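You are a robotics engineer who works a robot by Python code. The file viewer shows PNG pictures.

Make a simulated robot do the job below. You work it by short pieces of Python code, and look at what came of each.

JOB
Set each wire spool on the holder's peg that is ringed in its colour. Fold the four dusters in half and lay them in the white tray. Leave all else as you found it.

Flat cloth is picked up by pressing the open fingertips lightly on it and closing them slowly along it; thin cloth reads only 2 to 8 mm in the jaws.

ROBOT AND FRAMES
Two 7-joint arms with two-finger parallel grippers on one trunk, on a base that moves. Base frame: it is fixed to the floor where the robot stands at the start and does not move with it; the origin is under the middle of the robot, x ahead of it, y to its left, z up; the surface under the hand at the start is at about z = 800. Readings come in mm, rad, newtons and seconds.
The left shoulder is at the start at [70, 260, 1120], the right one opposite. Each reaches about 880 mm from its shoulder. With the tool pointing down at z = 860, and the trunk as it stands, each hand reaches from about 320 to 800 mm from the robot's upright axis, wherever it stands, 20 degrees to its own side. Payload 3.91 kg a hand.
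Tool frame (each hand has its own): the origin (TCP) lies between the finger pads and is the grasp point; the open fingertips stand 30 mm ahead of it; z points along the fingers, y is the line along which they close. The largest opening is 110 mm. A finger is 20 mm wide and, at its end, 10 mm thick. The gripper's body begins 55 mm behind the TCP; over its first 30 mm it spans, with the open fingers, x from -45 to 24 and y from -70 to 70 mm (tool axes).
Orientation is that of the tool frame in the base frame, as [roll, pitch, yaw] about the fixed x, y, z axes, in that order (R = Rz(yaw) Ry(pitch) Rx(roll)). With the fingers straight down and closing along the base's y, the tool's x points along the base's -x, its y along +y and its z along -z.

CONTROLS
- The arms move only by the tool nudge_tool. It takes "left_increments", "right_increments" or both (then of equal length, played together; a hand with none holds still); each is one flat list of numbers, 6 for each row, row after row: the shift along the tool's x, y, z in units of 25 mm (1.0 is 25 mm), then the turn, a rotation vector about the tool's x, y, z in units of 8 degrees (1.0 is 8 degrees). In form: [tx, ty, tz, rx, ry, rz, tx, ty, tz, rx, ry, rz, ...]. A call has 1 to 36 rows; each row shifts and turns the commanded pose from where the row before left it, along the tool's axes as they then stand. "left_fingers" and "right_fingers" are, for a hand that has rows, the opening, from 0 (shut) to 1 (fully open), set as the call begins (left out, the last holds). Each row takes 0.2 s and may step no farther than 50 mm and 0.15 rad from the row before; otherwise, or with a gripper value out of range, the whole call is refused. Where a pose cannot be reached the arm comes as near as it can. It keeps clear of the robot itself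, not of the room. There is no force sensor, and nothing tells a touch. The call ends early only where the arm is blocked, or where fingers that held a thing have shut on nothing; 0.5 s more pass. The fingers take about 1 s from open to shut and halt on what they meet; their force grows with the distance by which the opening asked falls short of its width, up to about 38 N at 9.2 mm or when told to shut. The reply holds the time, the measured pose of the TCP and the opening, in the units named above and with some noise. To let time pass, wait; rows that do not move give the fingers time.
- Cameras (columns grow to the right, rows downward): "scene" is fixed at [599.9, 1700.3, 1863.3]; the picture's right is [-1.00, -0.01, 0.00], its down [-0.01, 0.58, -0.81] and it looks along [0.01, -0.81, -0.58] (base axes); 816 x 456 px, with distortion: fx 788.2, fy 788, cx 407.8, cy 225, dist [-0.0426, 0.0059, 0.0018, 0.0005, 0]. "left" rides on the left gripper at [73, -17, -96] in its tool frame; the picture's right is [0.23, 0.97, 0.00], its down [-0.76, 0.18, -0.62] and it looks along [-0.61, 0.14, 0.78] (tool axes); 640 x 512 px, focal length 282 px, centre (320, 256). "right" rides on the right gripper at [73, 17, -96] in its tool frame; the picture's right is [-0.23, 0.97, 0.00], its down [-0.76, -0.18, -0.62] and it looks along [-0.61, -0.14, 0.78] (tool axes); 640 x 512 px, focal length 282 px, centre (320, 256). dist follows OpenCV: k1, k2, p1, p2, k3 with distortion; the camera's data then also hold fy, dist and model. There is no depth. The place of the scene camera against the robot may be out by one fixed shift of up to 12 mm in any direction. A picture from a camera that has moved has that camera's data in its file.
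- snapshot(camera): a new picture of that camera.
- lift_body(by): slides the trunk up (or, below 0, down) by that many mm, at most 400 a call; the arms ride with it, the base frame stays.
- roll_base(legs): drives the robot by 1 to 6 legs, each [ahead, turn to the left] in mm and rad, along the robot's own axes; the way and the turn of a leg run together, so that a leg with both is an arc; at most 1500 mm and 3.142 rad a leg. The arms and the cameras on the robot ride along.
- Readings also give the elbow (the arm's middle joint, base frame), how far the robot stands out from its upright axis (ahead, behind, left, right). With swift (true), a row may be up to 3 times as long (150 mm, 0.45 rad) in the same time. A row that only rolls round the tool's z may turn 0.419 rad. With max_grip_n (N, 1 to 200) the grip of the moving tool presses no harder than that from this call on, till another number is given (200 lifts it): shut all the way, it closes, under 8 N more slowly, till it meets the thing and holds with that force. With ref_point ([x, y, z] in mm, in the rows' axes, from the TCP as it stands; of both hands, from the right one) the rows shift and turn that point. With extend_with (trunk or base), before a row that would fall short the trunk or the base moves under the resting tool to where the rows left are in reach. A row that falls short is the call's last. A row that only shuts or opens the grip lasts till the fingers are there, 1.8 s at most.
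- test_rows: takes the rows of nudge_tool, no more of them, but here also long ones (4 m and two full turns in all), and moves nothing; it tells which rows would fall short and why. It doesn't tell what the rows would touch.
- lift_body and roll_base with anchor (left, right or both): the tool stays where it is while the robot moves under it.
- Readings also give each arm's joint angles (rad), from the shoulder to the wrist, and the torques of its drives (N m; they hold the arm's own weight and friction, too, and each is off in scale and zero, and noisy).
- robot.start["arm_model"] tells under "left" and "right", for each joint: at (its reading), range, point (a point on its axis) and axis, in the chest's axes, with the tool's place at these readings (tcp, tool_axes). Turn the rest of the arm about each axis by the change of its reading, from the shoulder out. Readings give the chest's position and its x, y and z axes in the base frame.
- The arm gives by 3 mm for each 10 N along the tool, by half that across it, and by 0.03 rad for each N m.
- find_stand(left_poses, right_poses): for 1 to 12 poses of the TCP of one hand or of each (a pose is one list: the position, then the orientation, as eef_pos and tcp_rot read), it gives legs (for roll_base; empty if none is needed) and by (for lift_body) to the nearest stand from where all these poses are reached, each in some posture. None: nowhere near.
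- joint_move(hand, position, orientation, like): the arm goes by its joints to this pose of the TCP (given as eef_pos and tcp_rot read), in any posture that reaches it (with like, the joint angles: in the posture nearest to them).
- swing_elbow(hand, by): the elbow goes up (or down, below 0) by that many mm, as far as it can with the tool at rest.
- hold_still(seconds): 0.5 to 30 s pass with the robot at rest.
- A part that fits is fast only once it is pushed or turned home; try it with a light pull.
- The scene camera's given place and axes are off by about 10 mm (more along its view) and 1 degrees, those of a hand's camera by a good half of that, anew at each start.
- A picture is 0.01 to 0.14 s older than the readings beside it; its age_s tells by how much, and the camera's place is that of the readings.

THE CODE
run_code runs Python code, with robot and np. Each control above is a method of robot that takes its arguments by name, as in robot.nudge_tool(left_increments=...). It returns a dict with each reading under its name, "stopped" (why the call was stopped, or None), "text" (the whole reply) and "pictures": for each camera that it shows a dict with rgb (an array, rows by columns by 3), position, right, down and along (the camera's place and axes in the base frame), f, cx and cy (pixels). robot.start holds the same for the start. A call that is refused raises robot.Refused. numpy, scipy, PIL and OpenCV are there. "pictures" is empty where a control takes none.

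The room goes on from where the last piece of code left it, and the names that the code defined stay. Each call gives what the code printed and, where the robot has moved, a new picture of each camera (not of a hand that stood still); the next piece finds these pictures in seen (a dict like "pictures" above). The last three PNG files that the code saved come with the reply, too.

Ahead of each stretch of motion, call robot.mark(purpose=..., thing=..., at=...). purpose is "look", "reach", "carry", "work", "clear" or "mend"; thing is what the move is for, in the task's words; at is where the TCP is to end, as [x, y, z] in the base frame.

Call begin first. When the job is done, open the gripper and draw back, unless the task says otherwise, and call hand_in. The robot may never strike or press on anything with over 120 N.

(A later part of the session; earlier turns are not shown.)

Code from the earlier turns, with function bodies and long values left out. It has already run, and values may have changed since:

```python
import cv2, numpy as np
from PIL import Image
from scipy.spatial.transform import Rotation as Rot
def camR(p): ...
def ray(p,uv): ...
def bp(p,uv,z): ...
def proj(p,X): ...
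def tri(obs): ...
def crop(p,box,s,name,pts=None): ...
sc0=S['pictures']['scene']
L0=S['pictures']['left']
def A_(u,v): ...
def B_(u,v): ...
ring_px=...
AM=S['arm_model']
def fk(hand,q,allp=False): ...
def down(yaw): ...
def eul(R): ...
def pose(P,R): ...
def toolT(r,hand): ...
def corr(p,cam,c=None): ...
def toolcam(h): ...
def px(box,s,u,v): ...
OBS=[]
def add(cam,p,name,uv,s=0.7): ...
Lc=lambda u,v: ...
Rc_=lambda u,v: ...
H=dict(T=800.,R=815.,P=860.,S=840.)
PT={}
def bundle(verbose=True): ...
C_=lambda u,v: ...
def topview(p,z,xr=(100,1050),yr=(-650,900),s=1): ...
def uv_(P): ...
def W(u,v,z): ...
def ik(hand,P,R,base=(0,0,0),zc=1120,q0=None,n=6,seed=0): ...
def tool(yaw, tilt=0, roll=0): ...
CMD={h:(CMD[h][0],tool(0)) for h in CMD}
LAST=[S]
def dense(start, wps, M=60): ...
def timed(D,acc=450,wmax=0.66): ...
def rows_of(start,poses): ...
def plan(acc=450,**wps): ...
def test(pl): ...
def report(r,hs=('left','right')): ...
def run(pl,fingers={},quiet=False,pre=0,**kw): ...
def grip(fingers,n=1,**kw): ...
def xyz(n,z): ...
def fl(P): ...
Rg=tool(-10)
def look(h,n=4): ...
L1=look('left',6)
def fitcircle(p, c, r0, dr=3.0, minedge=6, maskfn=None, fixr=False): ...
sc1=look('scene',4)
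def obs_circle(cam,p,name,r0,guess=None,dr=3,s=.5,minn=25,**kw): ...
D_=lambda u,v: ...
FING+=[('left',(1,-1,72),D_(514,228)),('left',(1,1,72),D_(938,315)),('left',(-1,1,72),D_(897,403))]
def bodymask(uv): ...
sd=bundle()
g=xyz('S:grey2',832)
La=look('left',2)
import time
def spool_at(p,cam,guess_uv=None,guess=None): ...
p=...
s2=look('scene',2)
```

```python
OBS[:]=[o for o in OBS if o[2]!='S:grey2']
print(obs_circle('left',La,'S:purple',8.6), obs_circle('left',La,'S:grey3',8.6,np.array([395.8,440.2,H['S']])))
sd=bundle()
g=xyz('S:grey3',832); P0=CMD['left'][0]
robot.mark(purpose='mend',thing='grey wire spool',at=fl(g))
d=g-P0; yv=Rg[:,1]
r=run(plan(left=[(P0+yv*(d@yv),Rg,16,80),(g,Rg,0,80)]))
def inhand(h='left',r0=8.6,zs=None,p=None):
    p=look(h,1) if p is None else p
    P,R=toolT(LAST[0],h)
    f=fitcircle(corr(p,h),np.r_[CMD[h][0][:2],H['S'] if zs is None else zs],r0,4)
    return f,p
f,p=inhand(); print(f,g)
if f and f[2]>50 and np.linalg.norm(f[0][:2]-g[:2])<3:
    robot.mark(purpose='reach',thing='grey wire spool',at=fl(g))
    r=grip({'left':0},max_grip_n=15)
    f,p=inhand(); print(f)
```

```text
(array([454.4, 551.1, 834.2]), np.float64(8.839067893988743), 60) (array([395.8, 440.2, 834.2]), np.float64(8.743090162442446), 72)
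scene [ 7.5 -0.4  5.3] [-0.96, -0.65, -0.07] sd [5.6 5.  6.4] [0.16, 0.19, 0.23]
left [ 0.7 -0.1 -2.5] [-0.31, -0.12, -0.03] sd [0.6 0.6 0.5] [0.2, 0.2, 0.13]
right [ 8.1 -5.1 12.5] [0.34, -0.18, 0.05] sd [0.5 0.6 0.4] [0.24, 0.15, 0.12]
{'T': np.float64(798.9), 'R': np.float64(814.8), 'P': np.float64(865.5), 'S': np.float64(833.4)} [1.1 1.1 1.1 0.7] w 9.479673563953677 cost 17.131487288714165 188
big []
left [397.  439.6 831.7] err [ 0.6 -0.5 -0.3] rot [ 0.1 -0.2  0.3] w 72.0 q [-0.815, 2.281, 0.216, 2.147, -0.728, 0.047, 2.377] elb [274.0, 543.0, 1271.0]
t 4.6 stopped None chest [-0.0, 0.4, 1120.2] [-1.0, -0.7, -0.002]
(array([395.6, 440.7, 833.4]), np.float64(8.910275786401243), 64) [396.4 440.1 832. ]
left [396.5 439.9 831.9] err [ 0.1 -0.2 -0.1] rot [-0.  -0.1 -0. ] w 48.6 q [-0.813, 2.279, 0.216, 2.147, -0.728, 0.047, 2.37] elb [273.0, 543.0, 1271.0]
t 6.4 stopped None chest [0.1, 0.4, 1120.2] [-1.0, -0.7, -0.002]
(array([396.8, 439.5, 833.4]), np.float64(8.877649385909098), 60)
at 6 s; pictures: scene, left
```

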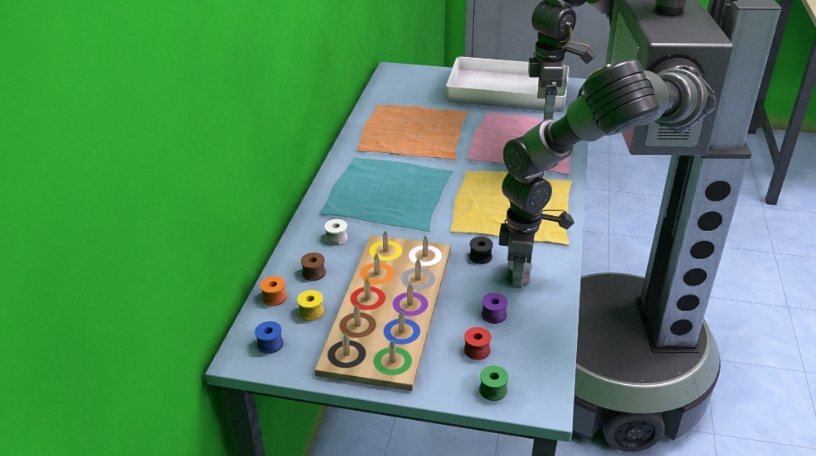

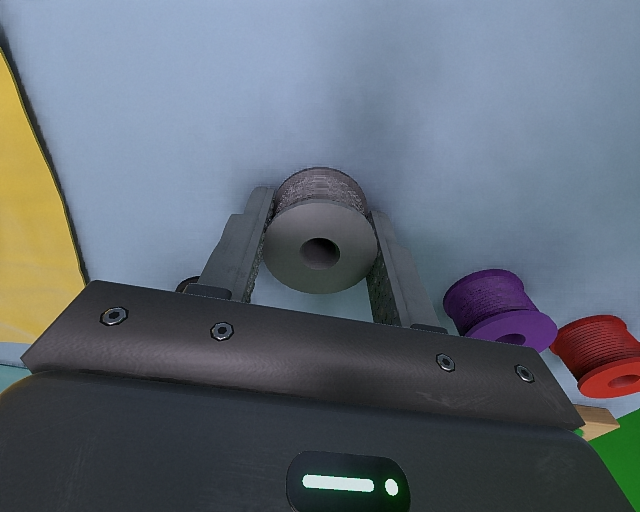

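```python
P0=CMD['left'][0]; t=xyz('R:grey',912)
pl=plan(left=[(np.r_[P0[:2],935],Rg,55,200),(np.r_[t[:2],935],Rg,25,200),(t,Rg,0,120)])
print(test(pl))
robot.mark(purpose='carry',thing='grey wire spool',at=fl(xyz('R:grey',848)))
r=run(pl)
L2=look('left',2); q=corr(L2,'left')
crop(L2,(0,60,640,380),2.5,'a.png',proj(q,[PT[n] for n in PT if n[0]=='R']+[xyz(n,H['P']) for n in PT if n[0]=='R']))
for k in ring_px: print(k,PT['R:'+k],fitcircle(q,PT['R:'+k],34.7,4,maskfn=bodymask))
```

```text
every row is in reach
left [605.2 465.  912.1] err [-0.2 -0.   0.1] rot [-0.1 -0.2 -0. ] w 48.2 q [-1.047, 2.559, 0.485, 1.265, -0.929, 0.628, 2.049] elb [364.0, 457.0, 1258.0]
t 8.9 stopped None chest [-0.0, -0.0, 1119.9] [-1.0, -0.7, -0.002]
yellow [675.6 373.  814.8] (array([676.1, 371.4, 814.8]), np.float64(35.23848166754148), 40)
white [590.8 388.9 814.8] (array([591.1, 387.3, 814.8]), np.float64(35.15735863956679), 70)
orange [690.1 449.  814.8] (array([689.8, 449.7, 814.8]), np.float64(37.40686393786339), 21)
grey [605.4 465.  814.8] (array([605.7, 464.3, 814.8]), np.float64(35.422066616967975), 53)
red [704.4 525.7 814.8] (array([705.9, 525.7, 814.8]), np.float64(35.673109409826765), 21)
purple [619.8 541.2 814.8] (array([620.4, 541.8, 814.8]), np.float64(35.46323303049765), 64)
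brown [718.9 602.6 814.8] (array([721. , 603.7, 814.8]), np.float64(35.64099853380416), 51)
blue [634.2 618.4 814.8] (array([635.2, 619.7, 814.8]), np.float64(35.54129121136821), 68)
black [733.2 679.4 814.8] (array([736.4, 682.3, 814.8]), np.float64(35.6918303206228), 63)
green [648.6 695.  814.8] (array([650. , 698.1, 814.8]), np.float64(35.74553637374809), 49)
at 9 s; pictures: scene, left, a.png
```

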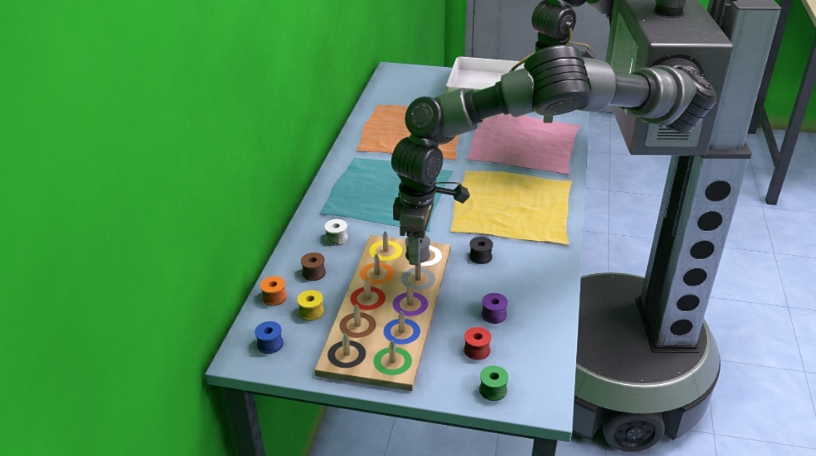

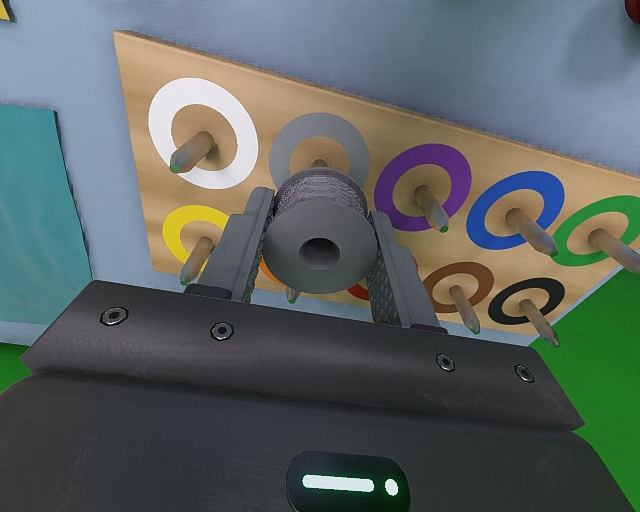

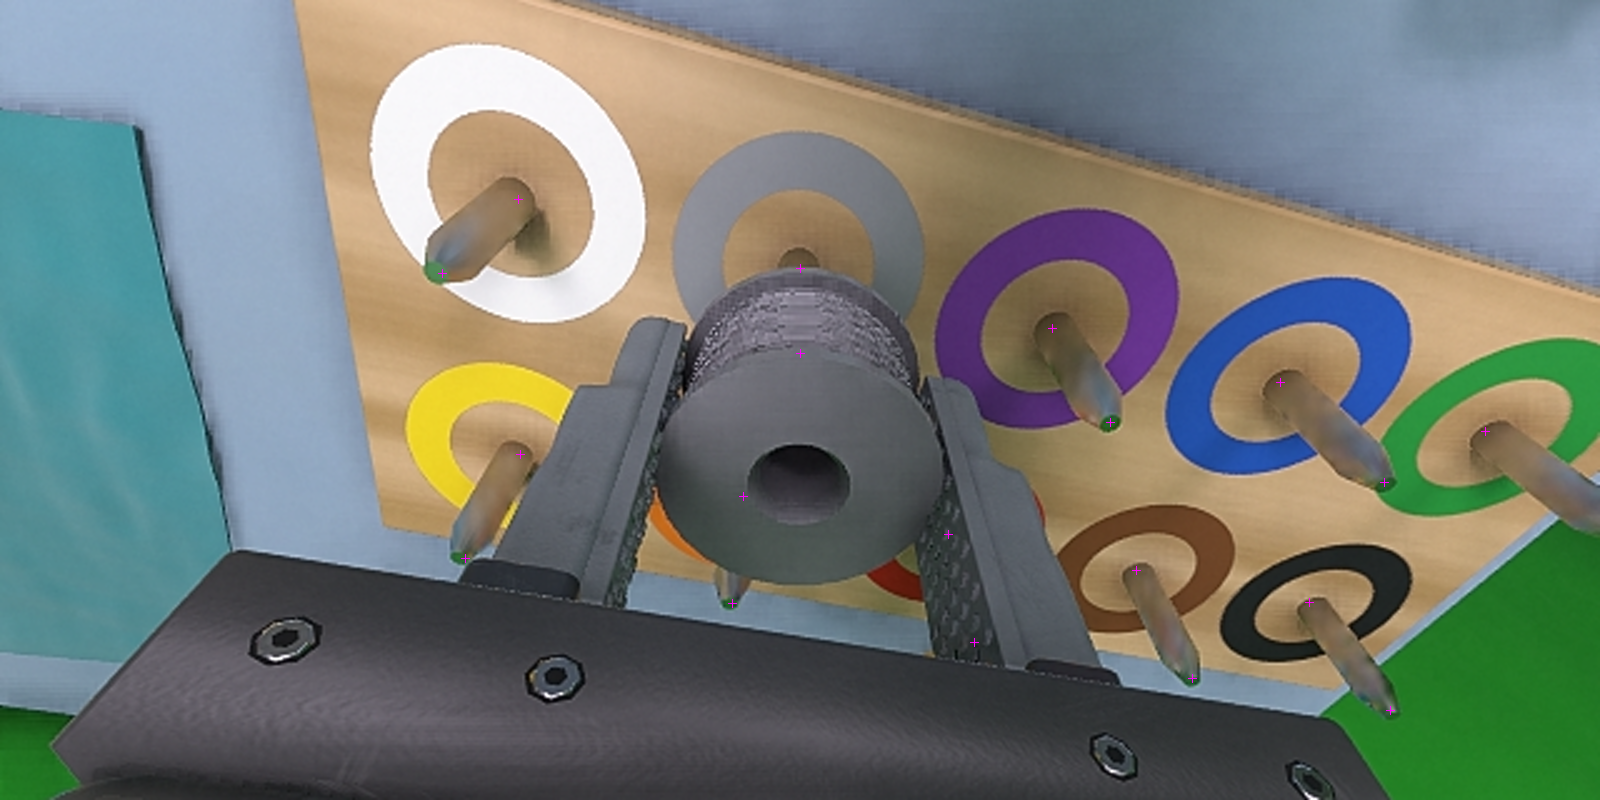

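```python
for k in ('yellow','white','grey','purple','brown','blue','black','green'): obs_circle('left',L2,'R:'+k,35.3,dr=4,maskfn=bodymask)
E_=lambda u,v:px((0,60),2.5,u,v)
for k,v in dict(white=(434,271),purple=(1111,423),blue=(1385,484),yellow=(460,556),orange=(730,604),brown=(1192,680),black=(1393,712)).items(): add('left',L2,'P:'+k,E_(*v),.8)
add('left',L2,'T:tNL',E_(139,125),1)
sd=bundle()
for n in PT:
    if n[0]!='T':print(n,PT[n],sd[n])
def held(h='left',p=None,zt=-1.4,tilt_plane=None):
    # centre of the held spool's top hole, as offset from the TCP in base axes
    p=look(h,1) if p is None else p
    P,R=toolT(LAST[0],h)
    f=fitcircle(corr(p,h),P+[0,0,-zt],8.7,4)
    return f[0]-P,f[1],f[2]
print(held(p=L2))
off=held(p=L2)[0]; off[2]=0
zpl=832+H['R']-H['T']; print(zpl)
t=xyz('R:grey',zpl)-off
r=run(plan(left=[(np.r_[t[:2],902],Rg,4,60),(np.r_[t[:2],885],Rg,0,50),(t,Rg,0,90)]))
print(held())
```

```text
scene [10.4 -0.3  6.5] [-0.91, -0.73, 0.11] sd [4.6 3.4 3.7] [0.11, 0.16, 0.15]
left [ 1.5  0.3 -2.4] [-0.18, -0.38, -0.12] sd [0.4 0.4 0.5] [0.14, 0.13, 0.1]
right [ 8.3 -5.1 12.5] [0.32, -0.25, 0.09] sd [0.4 0.5 0.4] [0.2, 0.12, 0.12]
{'T': np.float64(799.1), 'R': np.float64(816.1), 'P': np.float64(866.0), 'S': np.float64(833.3)} [1.  0.8 0.7 0.6] w 9.471620387496761 cost 24.13168671106544 220
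big [('left', 'T:tabNL', [1.7, 0.9])]
R:black [733.1 678.6 816.1] [0.8 1. ]
R:blue [634.2 617.7 816.1] [0.6 0.7]
R:brown [718.7 601.6 816.1] [0.8 0.7]
R:green [648.6 694.6 816.1] [0.7 1. ]
R:grey [605.1 464.1 816.1] [0.5 0.4]
R:orange [689.9 448.3 816.1] [0.8 0.6]
R:purple [619.7 540.9 816.1] [0.5 0.4]
R:red [704.2 524.8 816.1] [0.8 1. ]
R:white [590.5 387.5 816.1] [0.5 0.4]
R:yellow [675.  371.7 816.1] [0.7 0.5]
S:black [472.  369.6 833.3] [0.5 0.5]
S:blue [882.  636.7 833.3] [1.2 1.9]
S:brown [824.  427.2 833.3] [1.2 1.9]
S:green [469.6 746.  833.3] [0.9 1.1]
S:grey [454.8 467.8 833.3] [0.8 0.9]
S:orange [894.6 504.9 833.3] [1.3 2. ]
S:purple [455.1 551.8 833.3] [0.5 0.4]
S:red [493.2 648.3 833.3] [0.6 0.7]
S:white [787.  307.2 833.3] [1.2 1.9]
S:yellow [814.6 547.3 833.3] [1.1 1.7]
Traceback (most recent call last):
  File "code16", line 8, in <module>
    if n[0]!='T':print(n,PT[n],sd[n])
                               ~~^^^
KeyError: 'S:grey2'
at 9 s; pictures: none, as the robot has not moved
```

```python
PT.pop('S:grey2')
def held(h='left',p=None,zt=-1.4):
    p=look(h,1) if p is None else p
    P,R=toolT(LAST[0],h)
    f=fitcircle(corr(p,h),P+[0,0,-zt],8.7,4)
    return f[0]-P,round(f[1],2),f[2]
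print(held(p=L2))
off=held(p=L2)[0]; off[2]=0
assert np.linalg.norm(off)<2.5
zpl=832+H['R']-H['T']; print(zpl)
t=xyz('R:grey',zpl)-off*.5
r=run(plan(left=[(np.r_[t[:2],902],Rg,4,60),(np.r_[t[:2],885],Rg,0,50),(t,Rg,0,90)]))
print(held())
```

```text
(array([0.6, 0. , 1.4]), np.float64(8.89), 64)
848.9616695090931
left [604.6 464.2 849.9] err [-0.3  0.1  0.9] rot [-0.  -0.1 -0. ] w 48.6 q [-1.159, 2.557, 0.463, 1.265, -0.801, 0.564, 2.112] elb [377.0, 457.0, 1225.0]
t 10.5 stopped None chest [-0.1, -0.2, 1120.6] [-1.0, -0.7, -0.002]
(array([0.4, 0.1, 1.4]), np.float64(8.93), 56)
at 11 s; pictures: scene, left
```

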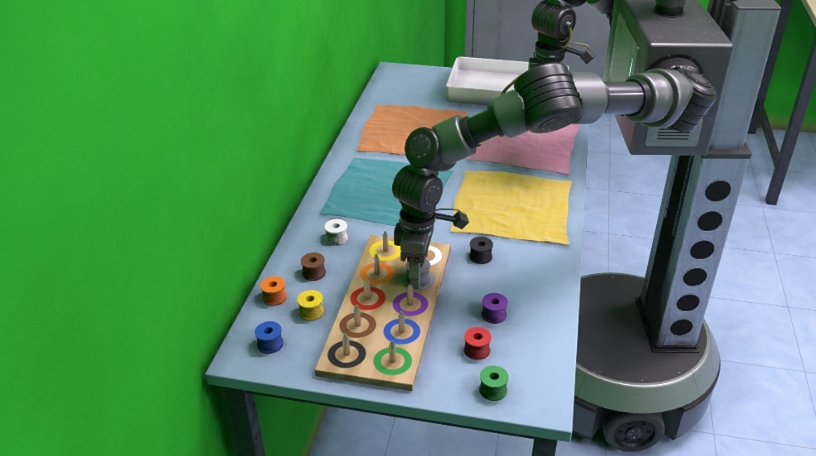

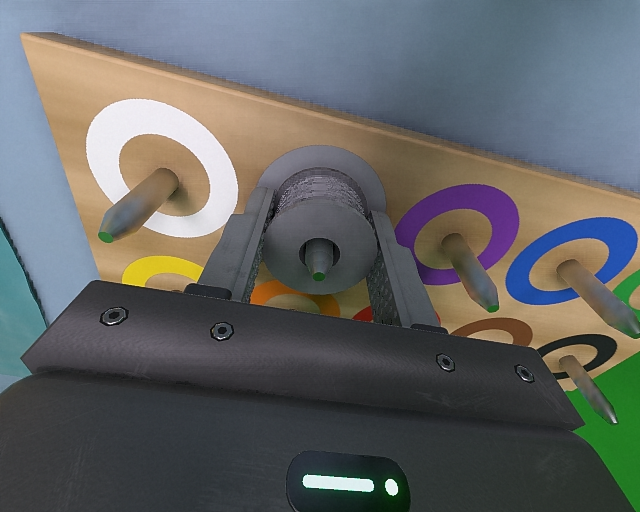

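```python
def goto_spool(col,R=None,zc=925,zh=890,op=62,dry=False):
    R=Rg if R is None else R
    P0=CMD['left'][0]; g=xyz('S:'+col,zh)
    w=[(np.r_[P0[:2],zc+8],None,30,200),(np.r_[g[:2],zc+8],R,35,220),(g,R,0,150)]
    return w
def carry_w(P0,col,R=None,zc=935,zend=912):
    R=Rg if R is None else R
    t=xyz('R:'+col,zend)
    return [(np.r_[P0[:2],zc],None,50,200),(np.r_[t[:2],zc],R,22,220),(t,R,0,120)]
w=goto_spool('purple'); g=xyz('S:purple',832)
full=w+[(g,Rg,0,100)]+carry_w(g,'purple')+[(xyz('R:purple',849),Rg,0,90)]
print(test(plan(left=full)))
```

```text
left hand would fall short: row 21, 22 (row 21: joint 1, 2 at its end (1 is at the shoulder); short by 9.0 mm and 0.0 rad; another posture of the arm reaches the last pose; with extend_with the robot looks for a place from which the rows are in reach)
at 11 s; pictures: scene
```

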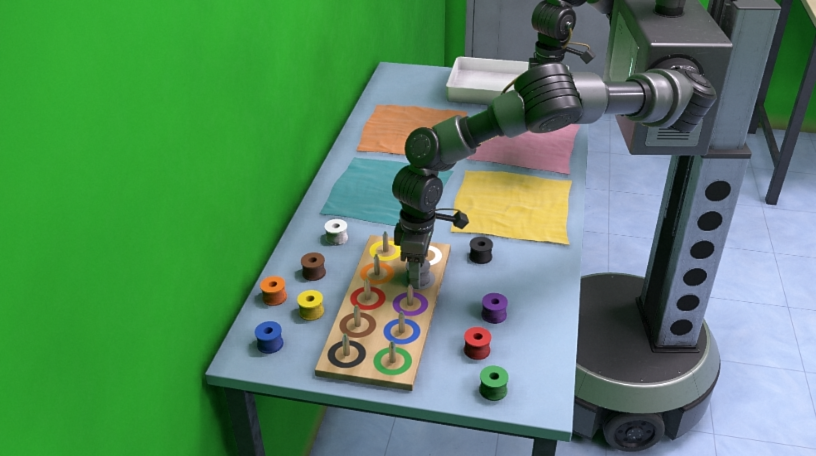

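```python
def fkfast(hand):
    m=AM[hand];A=np.array(m['axis']);A/=np.linalg.norm(A,axis=1)[:,None];Pp=np.array(m['point']);at=np.array(m['at'])
    K=np.array([[[0,-a[2],a[1]],[a[2],0,-a[0]],[-a[1],a[0],0]] for a in A]);K2=K@K;tcp=np.array(m['tcp']);Ta=np.array(m['tool_axes']).T
    def f(q):
        d=q-at;Ri=np.eye(3)+np.sin(d)[:,None,None]*K+(1-np.cos(d))[:,None,None]*K2
        R=np.eye(3);t=np.zeros(3);pts=np.zeros((7,3));ax=np.zeros((7,3))
        for i in range(7):
            pts[i]=R@Pp[i]+t;ax[i]=R@A[i];t=R@(Pp[i]-Ri[i]@Pp[i])+t;R=R@Ri[i]
        return R@tcp+t,R@Ta,pts,ax
    return f
FK={h:fkfast(h) for h in('left','right')}
def ik(hand,P,R,base=(0,0,0),zc=1120,q0=None,it=80,kn=.15):
    Rb=Rot.from_euler('z',base[2]).as_matrix(); Pc=Rb.T@(np.array(P,float)-[base[0],base[1],zc]); Rc=Rb.T@R
    rg=np.array(AM[hand]['range']);mid=rg.mean(1);half=(rg[:,1]-rg[:,0])/2
    q=np.array(AM[hand]['at'] if q0 is None else q0,float)
    for k in range(it):
        p,r,pts,ax=FK[hand](q)
        e=np.r_[(Pc-p)/300,cv2.Rodrigues(Rc@r.T)[0].ravel()]
        J=np.vstack([np.cross(ax,p-pts).T/300,ax.T]); Ji=J.T@np.linalg.inv(J@J.T+1e-4*np.eye(6))
        x=(q-mid)/half; dq=Ji@e+(np.eye(7)-Ji@J)@(-kn*x**5/half)*(k<it-8)
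        dq*=min(1,.3/(np.abs(dq).max()+1e-9)); q=np.clip(q+dq,rg[:,0],rg[:,1])
    p,r,pts,ax=FK[hand](q)
    err=np.linalg.norm(np.r_[Pc-p,300*cv2.Rodrigues(Rc@r.T)[0].ravel()])
    return q,err,np.min(np.minimum(q-rg[:,0],rg[:,1]-q)),Rb@pts[3]+[base[0],base[1],zc]
qA=np.array([-0.5,2.2,0.1,1.8,-0.8,0.3,2.2]); qB=np.array([2.2,0.4,-2.2,1.6,-0.5,0.4,2.0])
def show(n,hand,P,R,base,zc=1120,seeds=(qA,qB)):
    s=n.ljust(10)
    for q0 in seeds:
        q,e,m,el=ik(hand,P,R,base,zc,q0); s+=' | '+' '.join('%5.2f'%x for x in q)+' e%4.0f m%.2f el%s'%(e,m,el.round().astype(int))
    print(s)
B2=(120,90,np.radians(-25))
for base,items in (((0,0,0),['S:purple','R:purple','S:black']),(B2,['R:purple','R:black','S:red','R:red','S:green','R:green','S:blue','R:blue','S:yellow','R:yellow','S:brown','R:brown','S:orange','R:orange','S:white','R:white'])):
    print(base)
    for n in items: show(n,'left',xyz(n,832 if n[0]=='S' else 870),tool(-10,15 if n[2:] in('blue','orange') else 0),base)
```

```text
(0, 0, 0)
S:purple   | -0.87  2.19  0.24  1.70 -0.80  0.29  1.99 e   0 m0.28 el[ 261  564 1241] |  1.90  1.19 -2.15  1.63 -1.30  0.11  1.82 e   0 m0.17 el[ 232  601 1158]
R:purple   | -1.15  2.57  0.28  1.01 -0.70  0.80  1.99 e  19 m0.00 el[ 376  459 1224] |  1.79  0.63 -2.34  0.74 -1.25  0.58  1.54 e   0 m0.22 el[ 386  464 1169]
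S:black    | -1.05  2.41  0.59  1.97 -0.87  0.13  2.49 e   0 m0.10 el[ 337  500 1243] |  1.87  0.88 -2.13  1.95 -1.20  0.06  2.42 e   0 m0.26 el[ 325  534 1181]
(120, 90, np.float64(-0.4363323129985824))
R:purple   |  0.16  2.04 -0.73  2.03 -0.89  0.19  2.15 e   0 m0.48 el[ 438  612 1274] |  0.40  1.93 -0.78  2.02 -1.12  0.15  2.11 e   0 m0.35 el[ 424  634 1233]
R:black    | -0.44  1.96 -0.39  1.20 -0.85  0.62  1.71 e   0 m0.60 el[ 518  582 1229] |  2.17  1.47 -2.24  0.91 -1.47  0.09  1.26 e  33 m0.00 el[ 509  608 1140]
S:red      |  0.50  2.18 -1.50  2.03 -0.57  0.14  1.79 e   0 m0.39 el[ 351  632 1288] |  0.86  2.16 -1.55  2.02 -0.88  0.10  1.73 e   0 m0.40 el[ 306  655 1243]
R:red      | -0.28  2.01 -0.28  1.77 -0.92  0.30  2.14 e   0 m0.54 el[ 504  580 1258] |  2.04  1.54 -1.99  1.67 -1.47  0.02  1.95 e  65 m0.00 el[ 490  620 1127]
S:green    |  0.53  2.16 -1.70  1.73 -0.45  0.36  1.59 e   0 m0.40 el[ 346  637 1279] |  0.92  2.18 -1.69  1.69 -0.86  0.28  1.42 e   0 m0.38 el[ 291  658 1233]
R:green    |  0.12  2.00 -0.92  1.49 -0.82  0.48  1.71 e   0 m0.57 el[ 445  617 1255] |  0.36  1.91 -0.93  1.44 -1.07  0.38  1.58 e   0 m0.40 el[ 430  635 1223]
S:blue     | -1.14  2.05  0.03  0.84 -0.30  0.74  2.10 e   0 m0.01 el[ 591  527 1165] |  1.63  1.11 -2.19  0.45 -1.03  0.59  1.38 e   0 m0.37 el[ 605  513 1113]
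R:blue     |  0.57  2.08 -1.21  1.91 -0.65  0.15  1.88 e   0 m0.49 el[ 370  641 1260] |  0.99  2.01 -1.32  1.89 -0.97  0.08  1.79 e   0 m0.49 el[ 345  664 1200]
S:yellow   | -0.94  2.12  0.07  1.22 -0.74  0.59  2.05 e   0 m0.21 el[ 591  512 1213] |  1.83  1.21 -2.15  1.02 -1.33  0.25  1.65 e   0 m0.14 el[ 581  543 1144]
R:yellow   | -0.60  2.12  0.18  2.11 -0.93  0.15  2.63 e   0 m0.37 el[ 555  528 1269] |  2.13  1.29 -2.21  2.08 -1.41  0.08  2.58 e   0 m0.06 el[ 552  569 1172]
S:brown    | -1.01  2.23  0.28  1.39 -0.79  0.46  2.28 e   0 m0.15 el[ 615  470 1223] |  1.84  1.09 -2.15  1.27 -1.28  0.21  2.01 e   0 m0.19 el[ 607  506 1156]
R:brown    | -0.28  1.99 -0.39  1.52 -0.90  0.43  1.91 e   0 m0.57 el[ 502  586 1249] |  1.94  1.56 -1.86  1.34 -1.47 -0.01  1.62 e  73 m0.00 el[ 486  623 1125]
S:orange   | -1.05  2.14  0.21  1.16 -0.53  0.45  2.17 e   0 m0.10 el[ 604  499 1198] |  1.66  1.17 -1.90  0.98 -1.12  0.14  1.69 e   0 m0.34 el[ 593  529 1126]
R:orange   | -0.05  1.92 -0.34  2.13 -0.87 -0.08  2.36 e   0 m0.39 el[ 477  606 1240] |  1.66  1.62 -1.61  2.10 -1.42 -0.16  2.30 e   0 m0.05 el[ 466  634 1120]
S:white    | -1.05  2.33  0.48  1.65 -0.86  0.30  2.58 e   0 m0.11 el[ 630  432 1232] |  1.84  0.97 -2.12  1.58 -1.24  0.15  2.43 e   0 m0.22 el[ 628  468 1168]
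R:white    | -0.36  2.10 -0.10  2.40 -0.88  0.00  2.73 e   0 m0.12 el[ 517  554 1285] |  2.23  1.46 -2.22  2.41 -1.47  0.05  2.76 e  25 m0.00 el[ 509  607 1146]
at 11 s; pictures: none, as the robot has not moved
```

```python
def release(col,op=61):
    robot.mark(purpose='clear',thing=col+' wire spool',at=fl(CMD['left'][0]+[0,0,80]))
    return grip({'left':op},quiet=True)
def measure_spool(col):
    out=[]
    for i in range(2):
        p=look('left',1); q=corr(p,'left')
        f=fitcircle(q,PT['S:'+col],8.7,5); f2=fitcircle(q,f[0] if f else PT['S:'+col],24.8,2)
        out.append((f,f2)); time.sleep(.3)
    print('spool',col,'expected',PT['S:'+col],'seen',out[-1])
    f,f2=out[-1]
    ok=f is not None and f2 is not None and f[2]>40 and f2[2]>30 and abs(f[1]-8.7)<.6 and np.linalg.norm(f[0]-f2[0])<1 and np.linalg.norm(f[0]-out[0][0][0])<.5
    if not ok: raise RuntimeError('spool not where expected')
    return (f[0]+f2[0])/2,p
def pick(col,R=None,dz=0):
    R=Rg if R is None else R
    robot.mark(purpose='reach',thing=col+' wire spool',at=fl(xyz('S:'+col,832)))
    run(plan(left=goto_spool(col,R)))
    c,p=measure_spool(col); PT['S:'+col]=c
    finish_pick(col,R,dz)
def finish_pick(col,R,dz=0):
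    g=xyz('S:'+col,831.5+dz)
    run(plan(left=[(np.r_[g[:2],872],R,8,100),(g,R,0,100)]),quiet=True)
    o=held(); print('before closing',o)
    if o[2]<40 or np.linalg.norm(o[0][:2])>4: raise RuntimeError('spool not between the fingers')
    r=grip({'left':0},max_grip_n=15); print('held',held())
    if not 45<r['left_gripper_width']<52: raise RuntimeError('odd width')
release('grey'); pick('black')
```

```text
left [471.9 369.2 890.5] err [-0.1 -0.4  0.5] rot [-0.  -0.1 -0. ] w 61.6 q [-0.899, 2.41, 0.59, 2.009, -0.934, 0.243, 2.508] elb [315.0, 500.0, 1282.0]
t 13.4 stopped None chest [-0.1, 0.1, 1120.0] [-1.0, -0.7, -0.002]
spool black expected [472.  369.6 833.3] seen ((array([471.7, 369.1, 833.3]), np.float64(8.828960995352936), 59), (array([471.5, 369.1, 833.3]), np.float64(25.07986991689601), 63))
before closing (array([0.7, 0.3, 1.4]), np.float64(8.96), 63)
left [472.1 369.1 831.6] err [ 0.5 -0.   0.1] rot [-0.  0. -0.] w 49.7 q [-1.045, 2.419, 0.572, 1.974, -0.853, 0.133, 2.498] elb [338.0, 498.0, 1246.0]
t 16.0 stopped None chest [0.1, 0.2, 1120.0] [-1.0, -0.7, -0.002]
held (array([0.1, 0. , 1.4]), np.float64(8.94), 65)
at 16 s; pictures: scene, left
```

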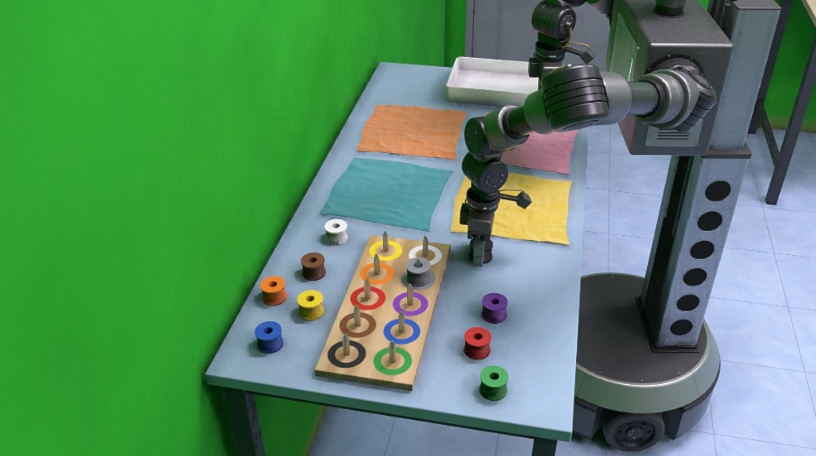

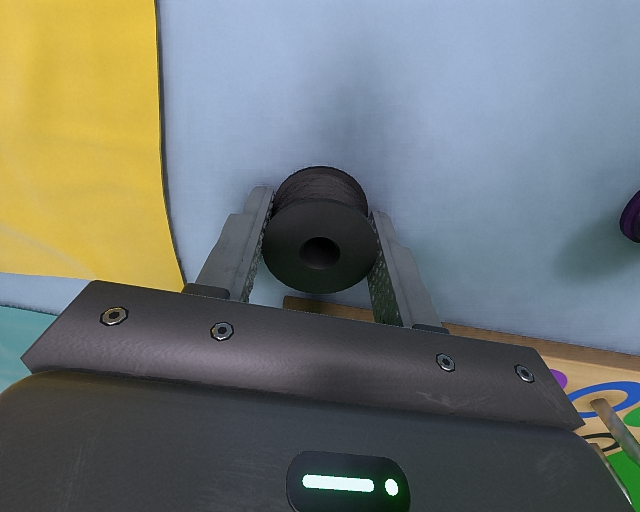

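```python
robot.mark(purpose='carry',thing='black wire spool',at=fl(xyz('R:black',849)))
P0=CMD['left'][0]
run(plan(left=[(np.r_[P0[:2],955],Rg,70,200),(np.array([400,560,955.]),tool(14),0,220)]))
def sync(r):
    LAST[0]=r
    for h in CMD: CMD[h]=toolT(r,h)
def drive(legs,**kw):
    r=robot.roll_base(legs=[[float(a),float(b)] for a,b in legs],**kw); sync(r); report(r); print(r['stands out'])
    if r['stopped']: print(r['text']); raise RuntimeError('stopped')
    return r
r=drive([[0,0.66],[171,0],[0,-1.13]])
```

```text
left [399.8 559.9 954.3] err [-0.2 -0.1 -0.7] rot [-0.1 -0.   0.1] w 49.7 q [-0.387, 2.053, 0.22, 1.864, -1.236, 0.365, 2.32] elb [167.0, 592.0, 1277.0]
t 18.7 stopped None chest [0.3, 0.3, 1120.1] [-1.0, -0.7, -0.002]
left [730.2 445.1 954.7] err [0. 0. 0.] rot [0. 0. 0.] w 49.7 q [-0.389, 2.056, 0.22, 1.862, -1.236, 0.368, 2.32] elb [533.0, 572.0, 1277.0]
right [ 437.1   20.8 1016.6] err [0. 0. 0.] rot [0. 0. 0.] w 110.2 q [2.22, -0.129, -1.597, 2.053, -1.14, 0.508, -2.426] elb [388.0, -212.0, 1344.0]
t 25.1 stopped None chest [132.0, 105.8, 1120.1] [130.6, 105.3, -0.433]
[450.0, 280.0, 670.0, 320.0]
at 25 s; pictures: scene, right, left
```

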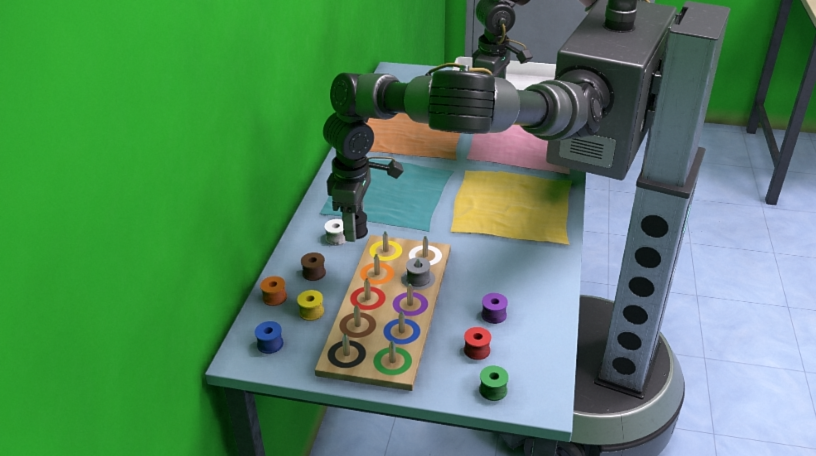

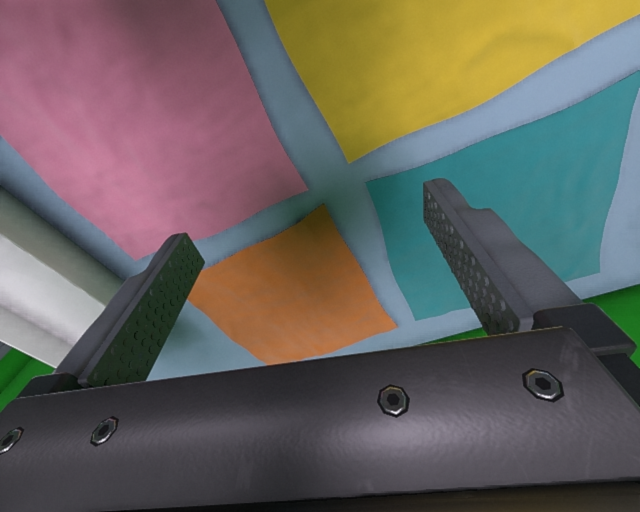

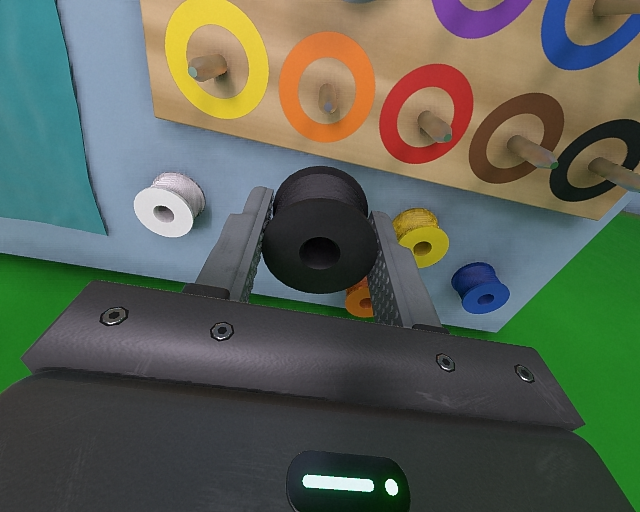

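```python
L3=look('left',2);R3=look('right',2);sc3=look('scene',2);q=corr(L3,'left')
for k in ('yellow','orange','red','brown','black','blue'): print(k,PT['R:'+k],fitcircle(q,PT['R:'+k],35,5,maskfn=bodymask))
for k in ('white','yellow','blue'): print(k,PT['S:'+k],fitcircle(q,PT['S:'+k],8.7,5),fitcircle(q,PT['S:'+k],24.8,5))
qr=corr(R3,'right')
crop(R3,(0,0,640,400),2.5,'a.png',proj(qr,[PT[n] for n in PT if n[0]=='T' and 'tab' not in n]))
print(held(p=L3))
```

```text
yellow [675.  371.7 816.1] (array([675.6, 371.1, 816.1]), np.float64(34.96741728611695), 65)
orange [689.9 448.3 816.1] (array([690. , 447.6, 816.1]), np.float64(35.14621067248149), 73)
red [704.2 524.8 816.1] (array([704.4, 524.3, 816.1]), np.float64(35.12763166109914), 73)
brown [718.7 601.6 816.1] (array([718.9, 601.1, 816.1]), np.float64(35.19804897166917), 69)
black [733.1 678.6 816.1] (array([733.4, 678.1, 816.1]), np.float64(35.13790609677482), 56)
blue [634.2 617.7 816.1] (array([634.1, 617.1, 816.1]), np.float64(35.11055270418963), 33)
white [787.  307.2 833.3] (array([788. , 307. , 833.3]), np.float64(8.794331744916844), 71) (array([788. , 307. , 833.3]), np.float64(25.030939654106493), 68)
yellow [814.6 547.3 833.3] (array([816. , 547.1, 833.3]), np.float64(8.878645235772021), 67) (array([815.7, 547. , 833.3]), np.float64(25.07256148800416), 46)
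blue [882.  636.7 833.3] (array([883.6, 637.4, 833.3]), np.float64(8.79090010497262), 56) (array([883.7, 637.4, 833.3]), np.float64(25.052364773942788), 54)
(array([0.2, 0.1, 1.4]), np.float64(8.95), 68)
at 25 s; pictures: a.png
```

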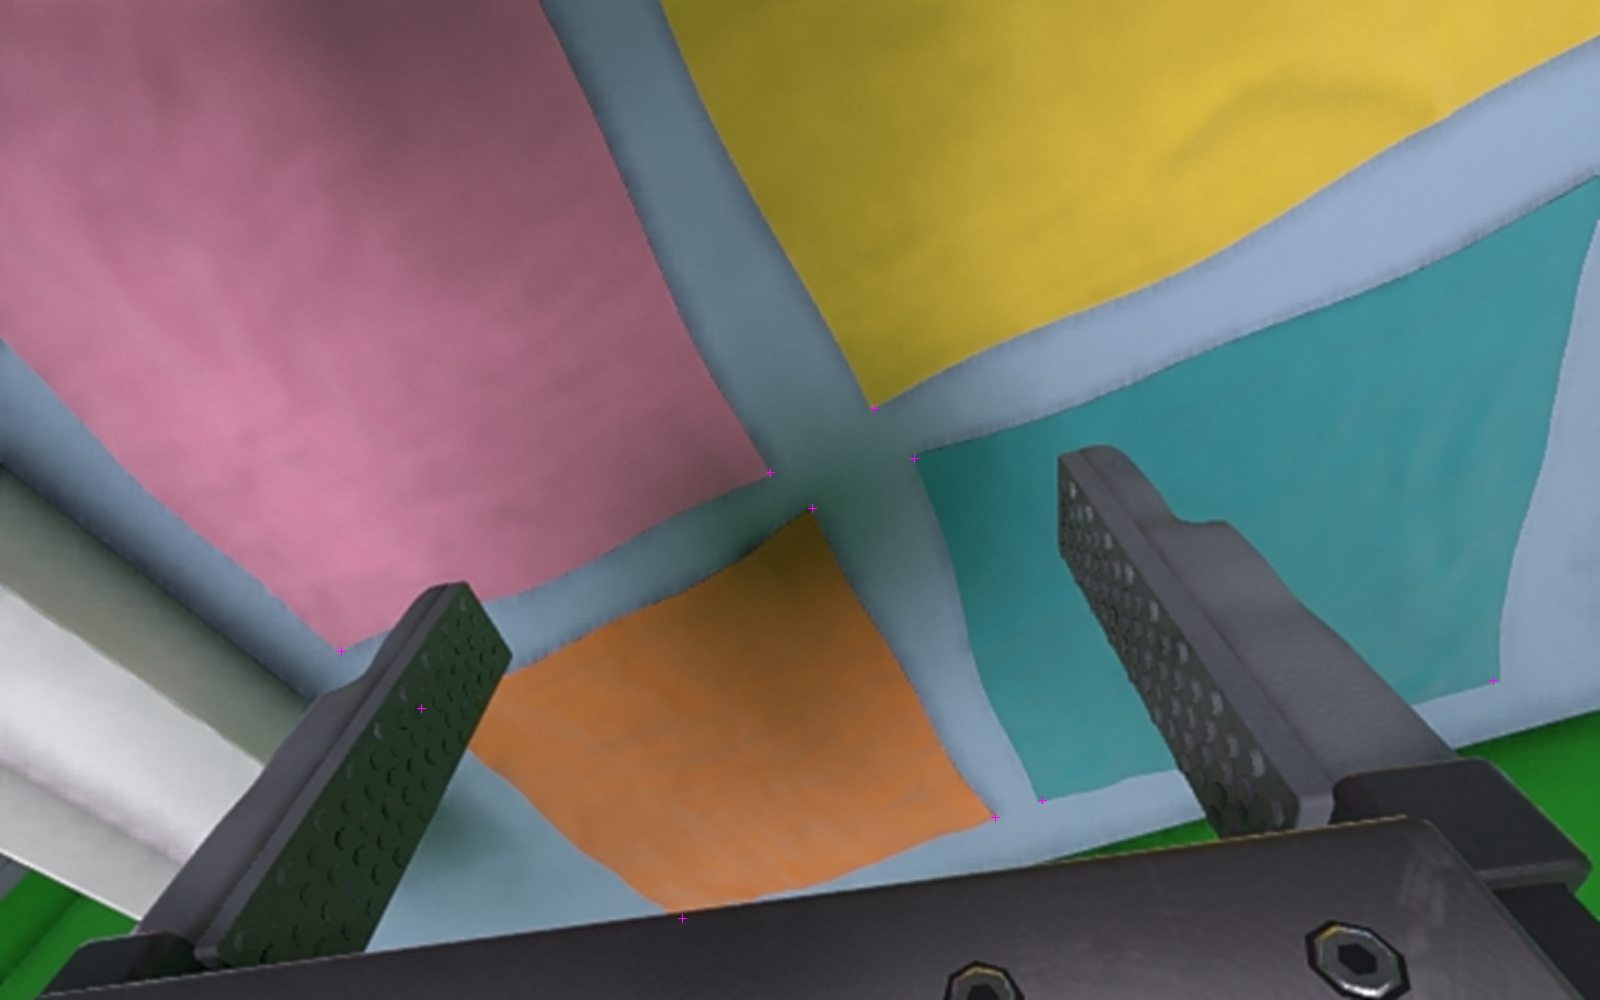

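```python
for k in ('yellow','orange','red','brown','black'): obs_circle('left',L3,'R:'+k,35.1,dr=4,maskfn=bodymask)
for k in ('white','yellow','blue'): obs_circle('left',L3,'S:'+k,8.8,dr=4)
F_=lambda u,v:px((0,0),2.5,u,v)
for k,v in {'T:pFL':(769,473),'T:yFR':(874,408),'T:tNR':(916,454),'T:oNL':(812,509),'T:oFL':(995,817),'T:tFR':(1041,800),'T:tFL':(1501,681),'T:pFR':(342,649)}.items(): add('right',R3,k,F_(*v),1)
add('left',L3,'T:tFL',(107,235),1)
sd=bundle()
def heading(r): a=r['chest axes'][0]; return np.degrees(np.arctan2(a[1],a[0]))
hd=heading(LAST[0]);print(hd,eul(CMD['left'][1]))
CMD['left']=(CMD['left'][0],tool(14+hd)); CMD['right']=(CMD['right'][0],tool(hd))
def resync(h='left',tol=.8):
    P,R=toolT(LAST[0],h)
    if np.linalg.norm(P-CMD[h][0])>tol: CMD[h]=(CMD[h][0]+.7*(P-CMD[h][0]),CMD[h][1])
def place(col,R=None,w=None,dz=0,vert=True):
    R=Rg if R is None else R
    robot.mark(purpose='carry',thing=col+' wire spool',at=fl(xyz('R:'+col,849)))
    run(plan(left=carry_w(CMD['left'][0],col,R) if w is None else w))
    finish_place(col,R,dz)
def finish_place(col,R,dz=0):
    p=look('left',1); q=corr(p,'left')
    f=fitcircle(q,PT['R:'+col],35.1,4,maskfn=bodymask,fixr=True); o=held(p=p,zt=-1.8+dz)
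    print('ring',PT['R:'+col],f,'held',o)
    if f[2]<30 or np.linalg.norm(f[0]-PT['R:'+col])>2.5 or np.linalg.norm(o[0][:2])>4 or o[2]<40: raise RuntimeError('check ring or spool')
    resync()
    t=np.r_[(f[0][:2]+PT['R:'+col][:2])/2-o[0][:2]*.8,831.5+dz+H['R']-H['T']]
    r=run(plan(left=[(np.r_[t[:2],902+dz],R,4,70),(np.r_[t[:2],886+dz],R,0,55),(t,R,0,90)]))
    e=np.array(r['left_eef_pos'])-t
    if np.linalg.norm(e)>2.5: raise RuntimeError('did not seat')
t=xyz('R:black',912)
place('black',w=[(np.r_[t[:2],940],Rg,26,220),(t,Rg,0,120)])
```

```text
scene [ 8.9 -0.8  3.2] [-0.93, -0.69, 0.1] sd [3.4 2.9 2.3] [0.1, 0.11, 0.08]
left [ 1.5  0.4 -2.3] [-0.12, -0.4, -0.06] sd [0.3 0.3 0.5] [0.11, 0.11, 0.07]
right [ 8.5 -5.2 12.5] [0.3, -0.31, 0.04] sd [0.3 0.5 0.4] [0.16, 0.1, 0.1]
{'T': np.float64(799.4), 'R': np.float64(815.6), 'P': np.float64(865.6), 'S': np.float64(833.1)} [0.8 0.5 0.5 0.5] w 9.466919728600192 cost 29.716993132817645 254
big [('left', 'T:tabNL', [2.4, 0.9]), ('scene', 'T:tabNL', [-0.3, -1.6])]
-24.90959424721664 [-3.1 -0.   3. ]
left [732.7 678.9 911.5] err [-1.   0.1 -0.5] rot [0.  0.2 0.2] w 49.7 q [-0.204, 1.95, -0.361, 1.269, -1.121, 0.522, 1.621] elb [504.0, 612.0, 1242.0]
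t 27.3 stopped None chest [131.9, 106.0, 1120.1] [130.5, 105.3, -0.433]
ring [733.7 678.8 815.6] (array([733.3, 678. , 815.6]), np.float64(35.190961620500744), 49) held (array([0. , 0.3, 1.8]), np.float64(8.9), 69)
left [733.2 677.8 849.3] err [-0.3 -0.4  1.6] rot [0.  0.2 0.2] w 49.7 q [-0.332, 1.854, -0.284, 1.255, -1.044, 0.442, 1.646] elb [513.0, 619.0, 1202.0]
t 28.8 stopped None chest [131.5, 105.7, 1120.2] [130.5, 105.3, -0.433]
at 29 s; pictures: scene, left
```

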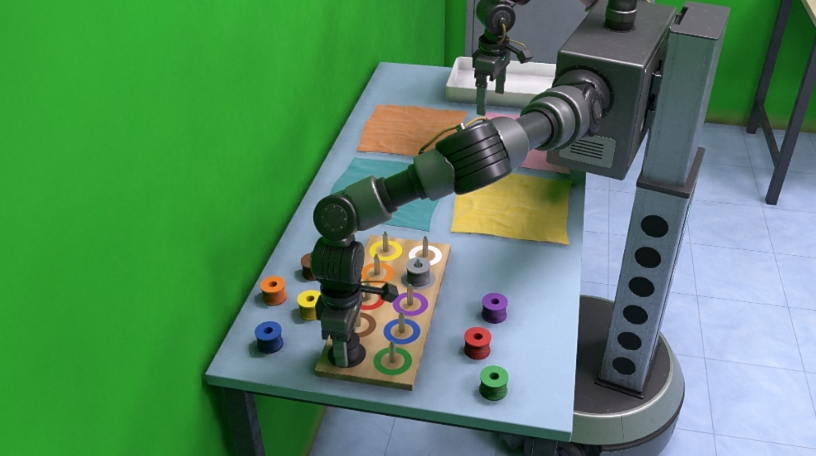

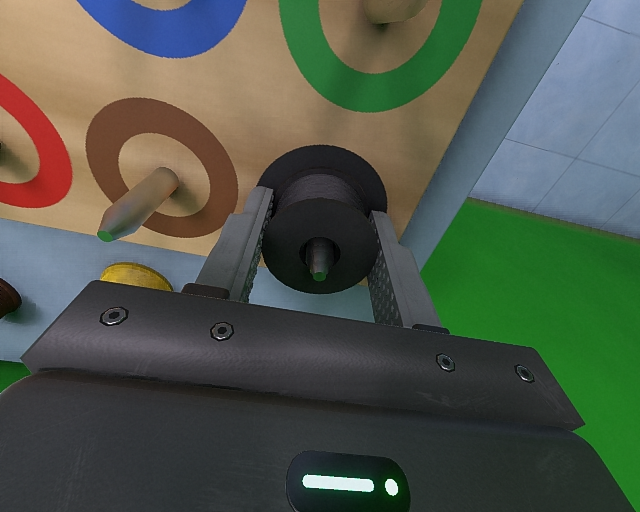

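```python
GOFF=np.array([0,0,1.7])   # spool top centre minus TCP
ZS=833.2; RISE=17.5
def set_grasp(yaw,tilt):
    global GOFF,Rg
    Rg=tool(yaw,tilt); f=np.array([np.cos(np.radians(yaw)),np.sin(np.radians(yaw)),0])
    s,c=np.sin(np.radians(tilt)),np.cos(np.radians(tilt))
    GOFF=f*(14*s)+[0,0,31.7-(30*c+9.5*s)]
def held(h='left',p=None):
    p=look(h,1) if p is None else p
    P,R=toolT(LAST[0],h)
    f=fitcircle(corr(p,h),P+GOFF,8.8,4)
    return f[0]-P,round(float(f[1]),2),f[2]
def gpos(col): return xyz('S:'+col,ZS)-GOFF
def ppos(col): return xyz('R:'+col,ZS+RISE)-GOFF
def goto_spool(col):
    P0=CMD['left'][0]; g=gpos(col)
    return [(np.r_[P0[:2],930],None,32,200),(np.r_[g[:2],930],Rg,38,220),(g+[0,0,58],Rg,0,150)]
def carry_w(P0,col):
    t=ppos(col)
    return [(np.r_[P0[:2],938],Rg,45,200),(np.r_[t[:2],938],Rg,24,220),(t+[0,0,63],Rg,0,120)]
def dry(col):
    w=goto_spool(col)+[(gpos(col),Rg,0,150)]+carry_w(gpos(col),col)+[(ppos(col),Rg,0,150)]
    pl=plan(left=w,acc=900); t=test(pl); print(col,len(pl['left']),t); return 'every row' in t
def pick(col):
    robot.mark(purpose='reach',thing=col+' wire spool',at=fl(gpos(col)))
    run(plan(left=goto_spool(col)))
    c,p=measure_spool(col); PT['S:'+col]=c; resync()
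    finish_pick(col)
def finish_pick(col):
    g=gpos(col)
    run(plan(left=[(g+[0,0,40],Rg,8,110),(g,Rg,0,110)]),quiet=True)
    o=held(); print('before closing',o)
    if o[2]<40 or np.linalg.norm((o[0]-GOFF)[:2])>3.5: raise RuntimeError('spool not between the fingers')
    r=grip({'left':0},max_grip_n=15); print('held',held(),GOFF)
    if not 45<r['left_gripper_width']<52: raise RuntimeError('odd width')
def place(col):
    robot.mark(purpose='carry',thing=col+' wire spool',at=fl(ppos(col)))
    run(plan(left=carry_w(CMD['left'][0],col)))
    finish_place(col)
def finish_place(col):
    p=look('left',1); q=corr(p,'left')
    f=fitcircle(q,PT['R:'+col],35.1,4,maskfn=bodymask,fixr=True); o=held(p=p)
    print('ring',PT['R:'+col],f,'held',o)
    if f[2]<25 or np.linalg.norm(f[0]-PT['R:'+col])>2.5 or np.linalg.norm((o[0]-GOFF)[:2])>3.5 or o[2]<40: raise RuntimeError('check ring or spool')
    resync()
    t=ppos(col); t[:2]+=(f[0]-PT['R:'+col])[:2]/2-(o[0]-GOFF)[:2]*.8
    r=run(plan(left=[(t+[0,0,53],Rg,4,70),(t+[0,0,37],Rg,0,55),(t,Rg,0,90)]))
    if np.linalg.norm(np.array(r['left_eef_pos'])-t)>2.5: raise RuntimeError('did not seat')
for yaw,tl in ((-10,0),(-10,15),(0,15),(0,20)):
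    set_grasp(yaw,tl); print(yaw,tl,GOFF); dry('blue')
```

```text
-10 0 [0.  0.  1.7]
blue 21 left hand would fall short: row 8, 9 (row 8: joint 1 at its end (1 is at the shoulder); short by 10.0 mm and 0.0 rad; another posture of the arm reaches the last pose; with extend_with the robot looks for a place from which the rows are in reach)
-10 15 [ 3.6 -0.6  0.3]
blue 21 every row is in reach
0 15 [3.6 0.  0.3]
blue 21 every row is in reach
0 20 [4.8 0.  0.3]
blue 21 every row is in reach
at 29 s; pictures: scene
```

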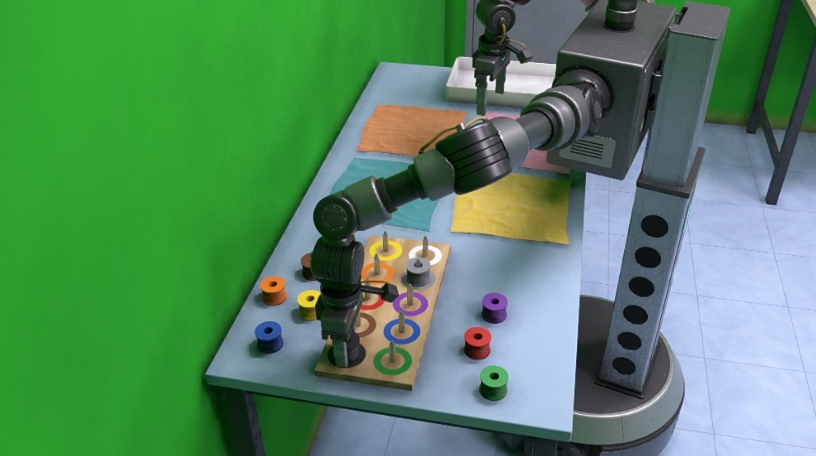

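```python
set_grasp(-10,15)
release('black'); pick('blue'); place('blue')
```

```text
left [879.5 638.6 890.8] err [-0.2  0.9 -0.1] rot [-0.2  0.   0.2] w 60.5 q [-0.857, 2.011, 0.117, 0.958, -0.716, 0.63, 1.829] elb [579.0, 561.0, 1205.0]
t 32.1 stopped None chest [131.8, 106.1, 1120.3] [130.5, 105.3, -0.433]
spool blue expected [883.3 637.1 833.1] seen ((array([883.6, 637. , 833.1]), np.float64(8.922259893091434), 65), (array([883.3, 637. , 833.1]), np.float64(25.02409474339973), 62))
before closing (array([ 3.8, -0.5,  0.3]), 8.95, 68)
left [880.1 637.7 832.9] err [ 0.2  0.  -0. ] rot [-0.2  0.   0.1] w 49.7 q [-1.056, 1.984, 0.211, 0.942, -0.583, 0.592, 1.894] elb [588.0, 560.0, 1172.0]
t 34.3 stopped None chest [132.0, 106.1, 1120.3] [130.5, 105.3, -0.433]
held (array([ 4.4, -0.6,  0.3]), 8.97, 67) [ 3.6 -0.6  0.3]
left [631.3 617.7 913.4] err [ 0.3 -1.  -0. ] rot [-0.3  0.   0.1] w 49.7 q [0.639, 2.159, -1.127, 2.009, -0.766, 0.18, 1.927] elb [352.0, 654.0, 1279.0]
t 37.1 stopped None chest [131.8, 106.0, 1120.7] [130.5, 105.4, -0.433]
ring [634.6 618.  815.6] (array([635. , 617.4, 815.6]), np.float64(35.13384604943447), 61) held (array([ 4.4, -0.5,  0.3]), 8.98, 68)
left [630.7 618.1 850.8] err [ 0.1 -0.2  0.4] rot [-0.2  0.   0.2] w 49.7 q [0.661, 2.058, -1.288, 1.983, -0.661, 0.061, 1.894] elb [374.0, 664.0, 1245.0]
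t 38.8 stopped None chest [131.8, 106.1, 1120.7] [130.6, 105.3, -0.433]
at 39 s; pictures: scene, left
```

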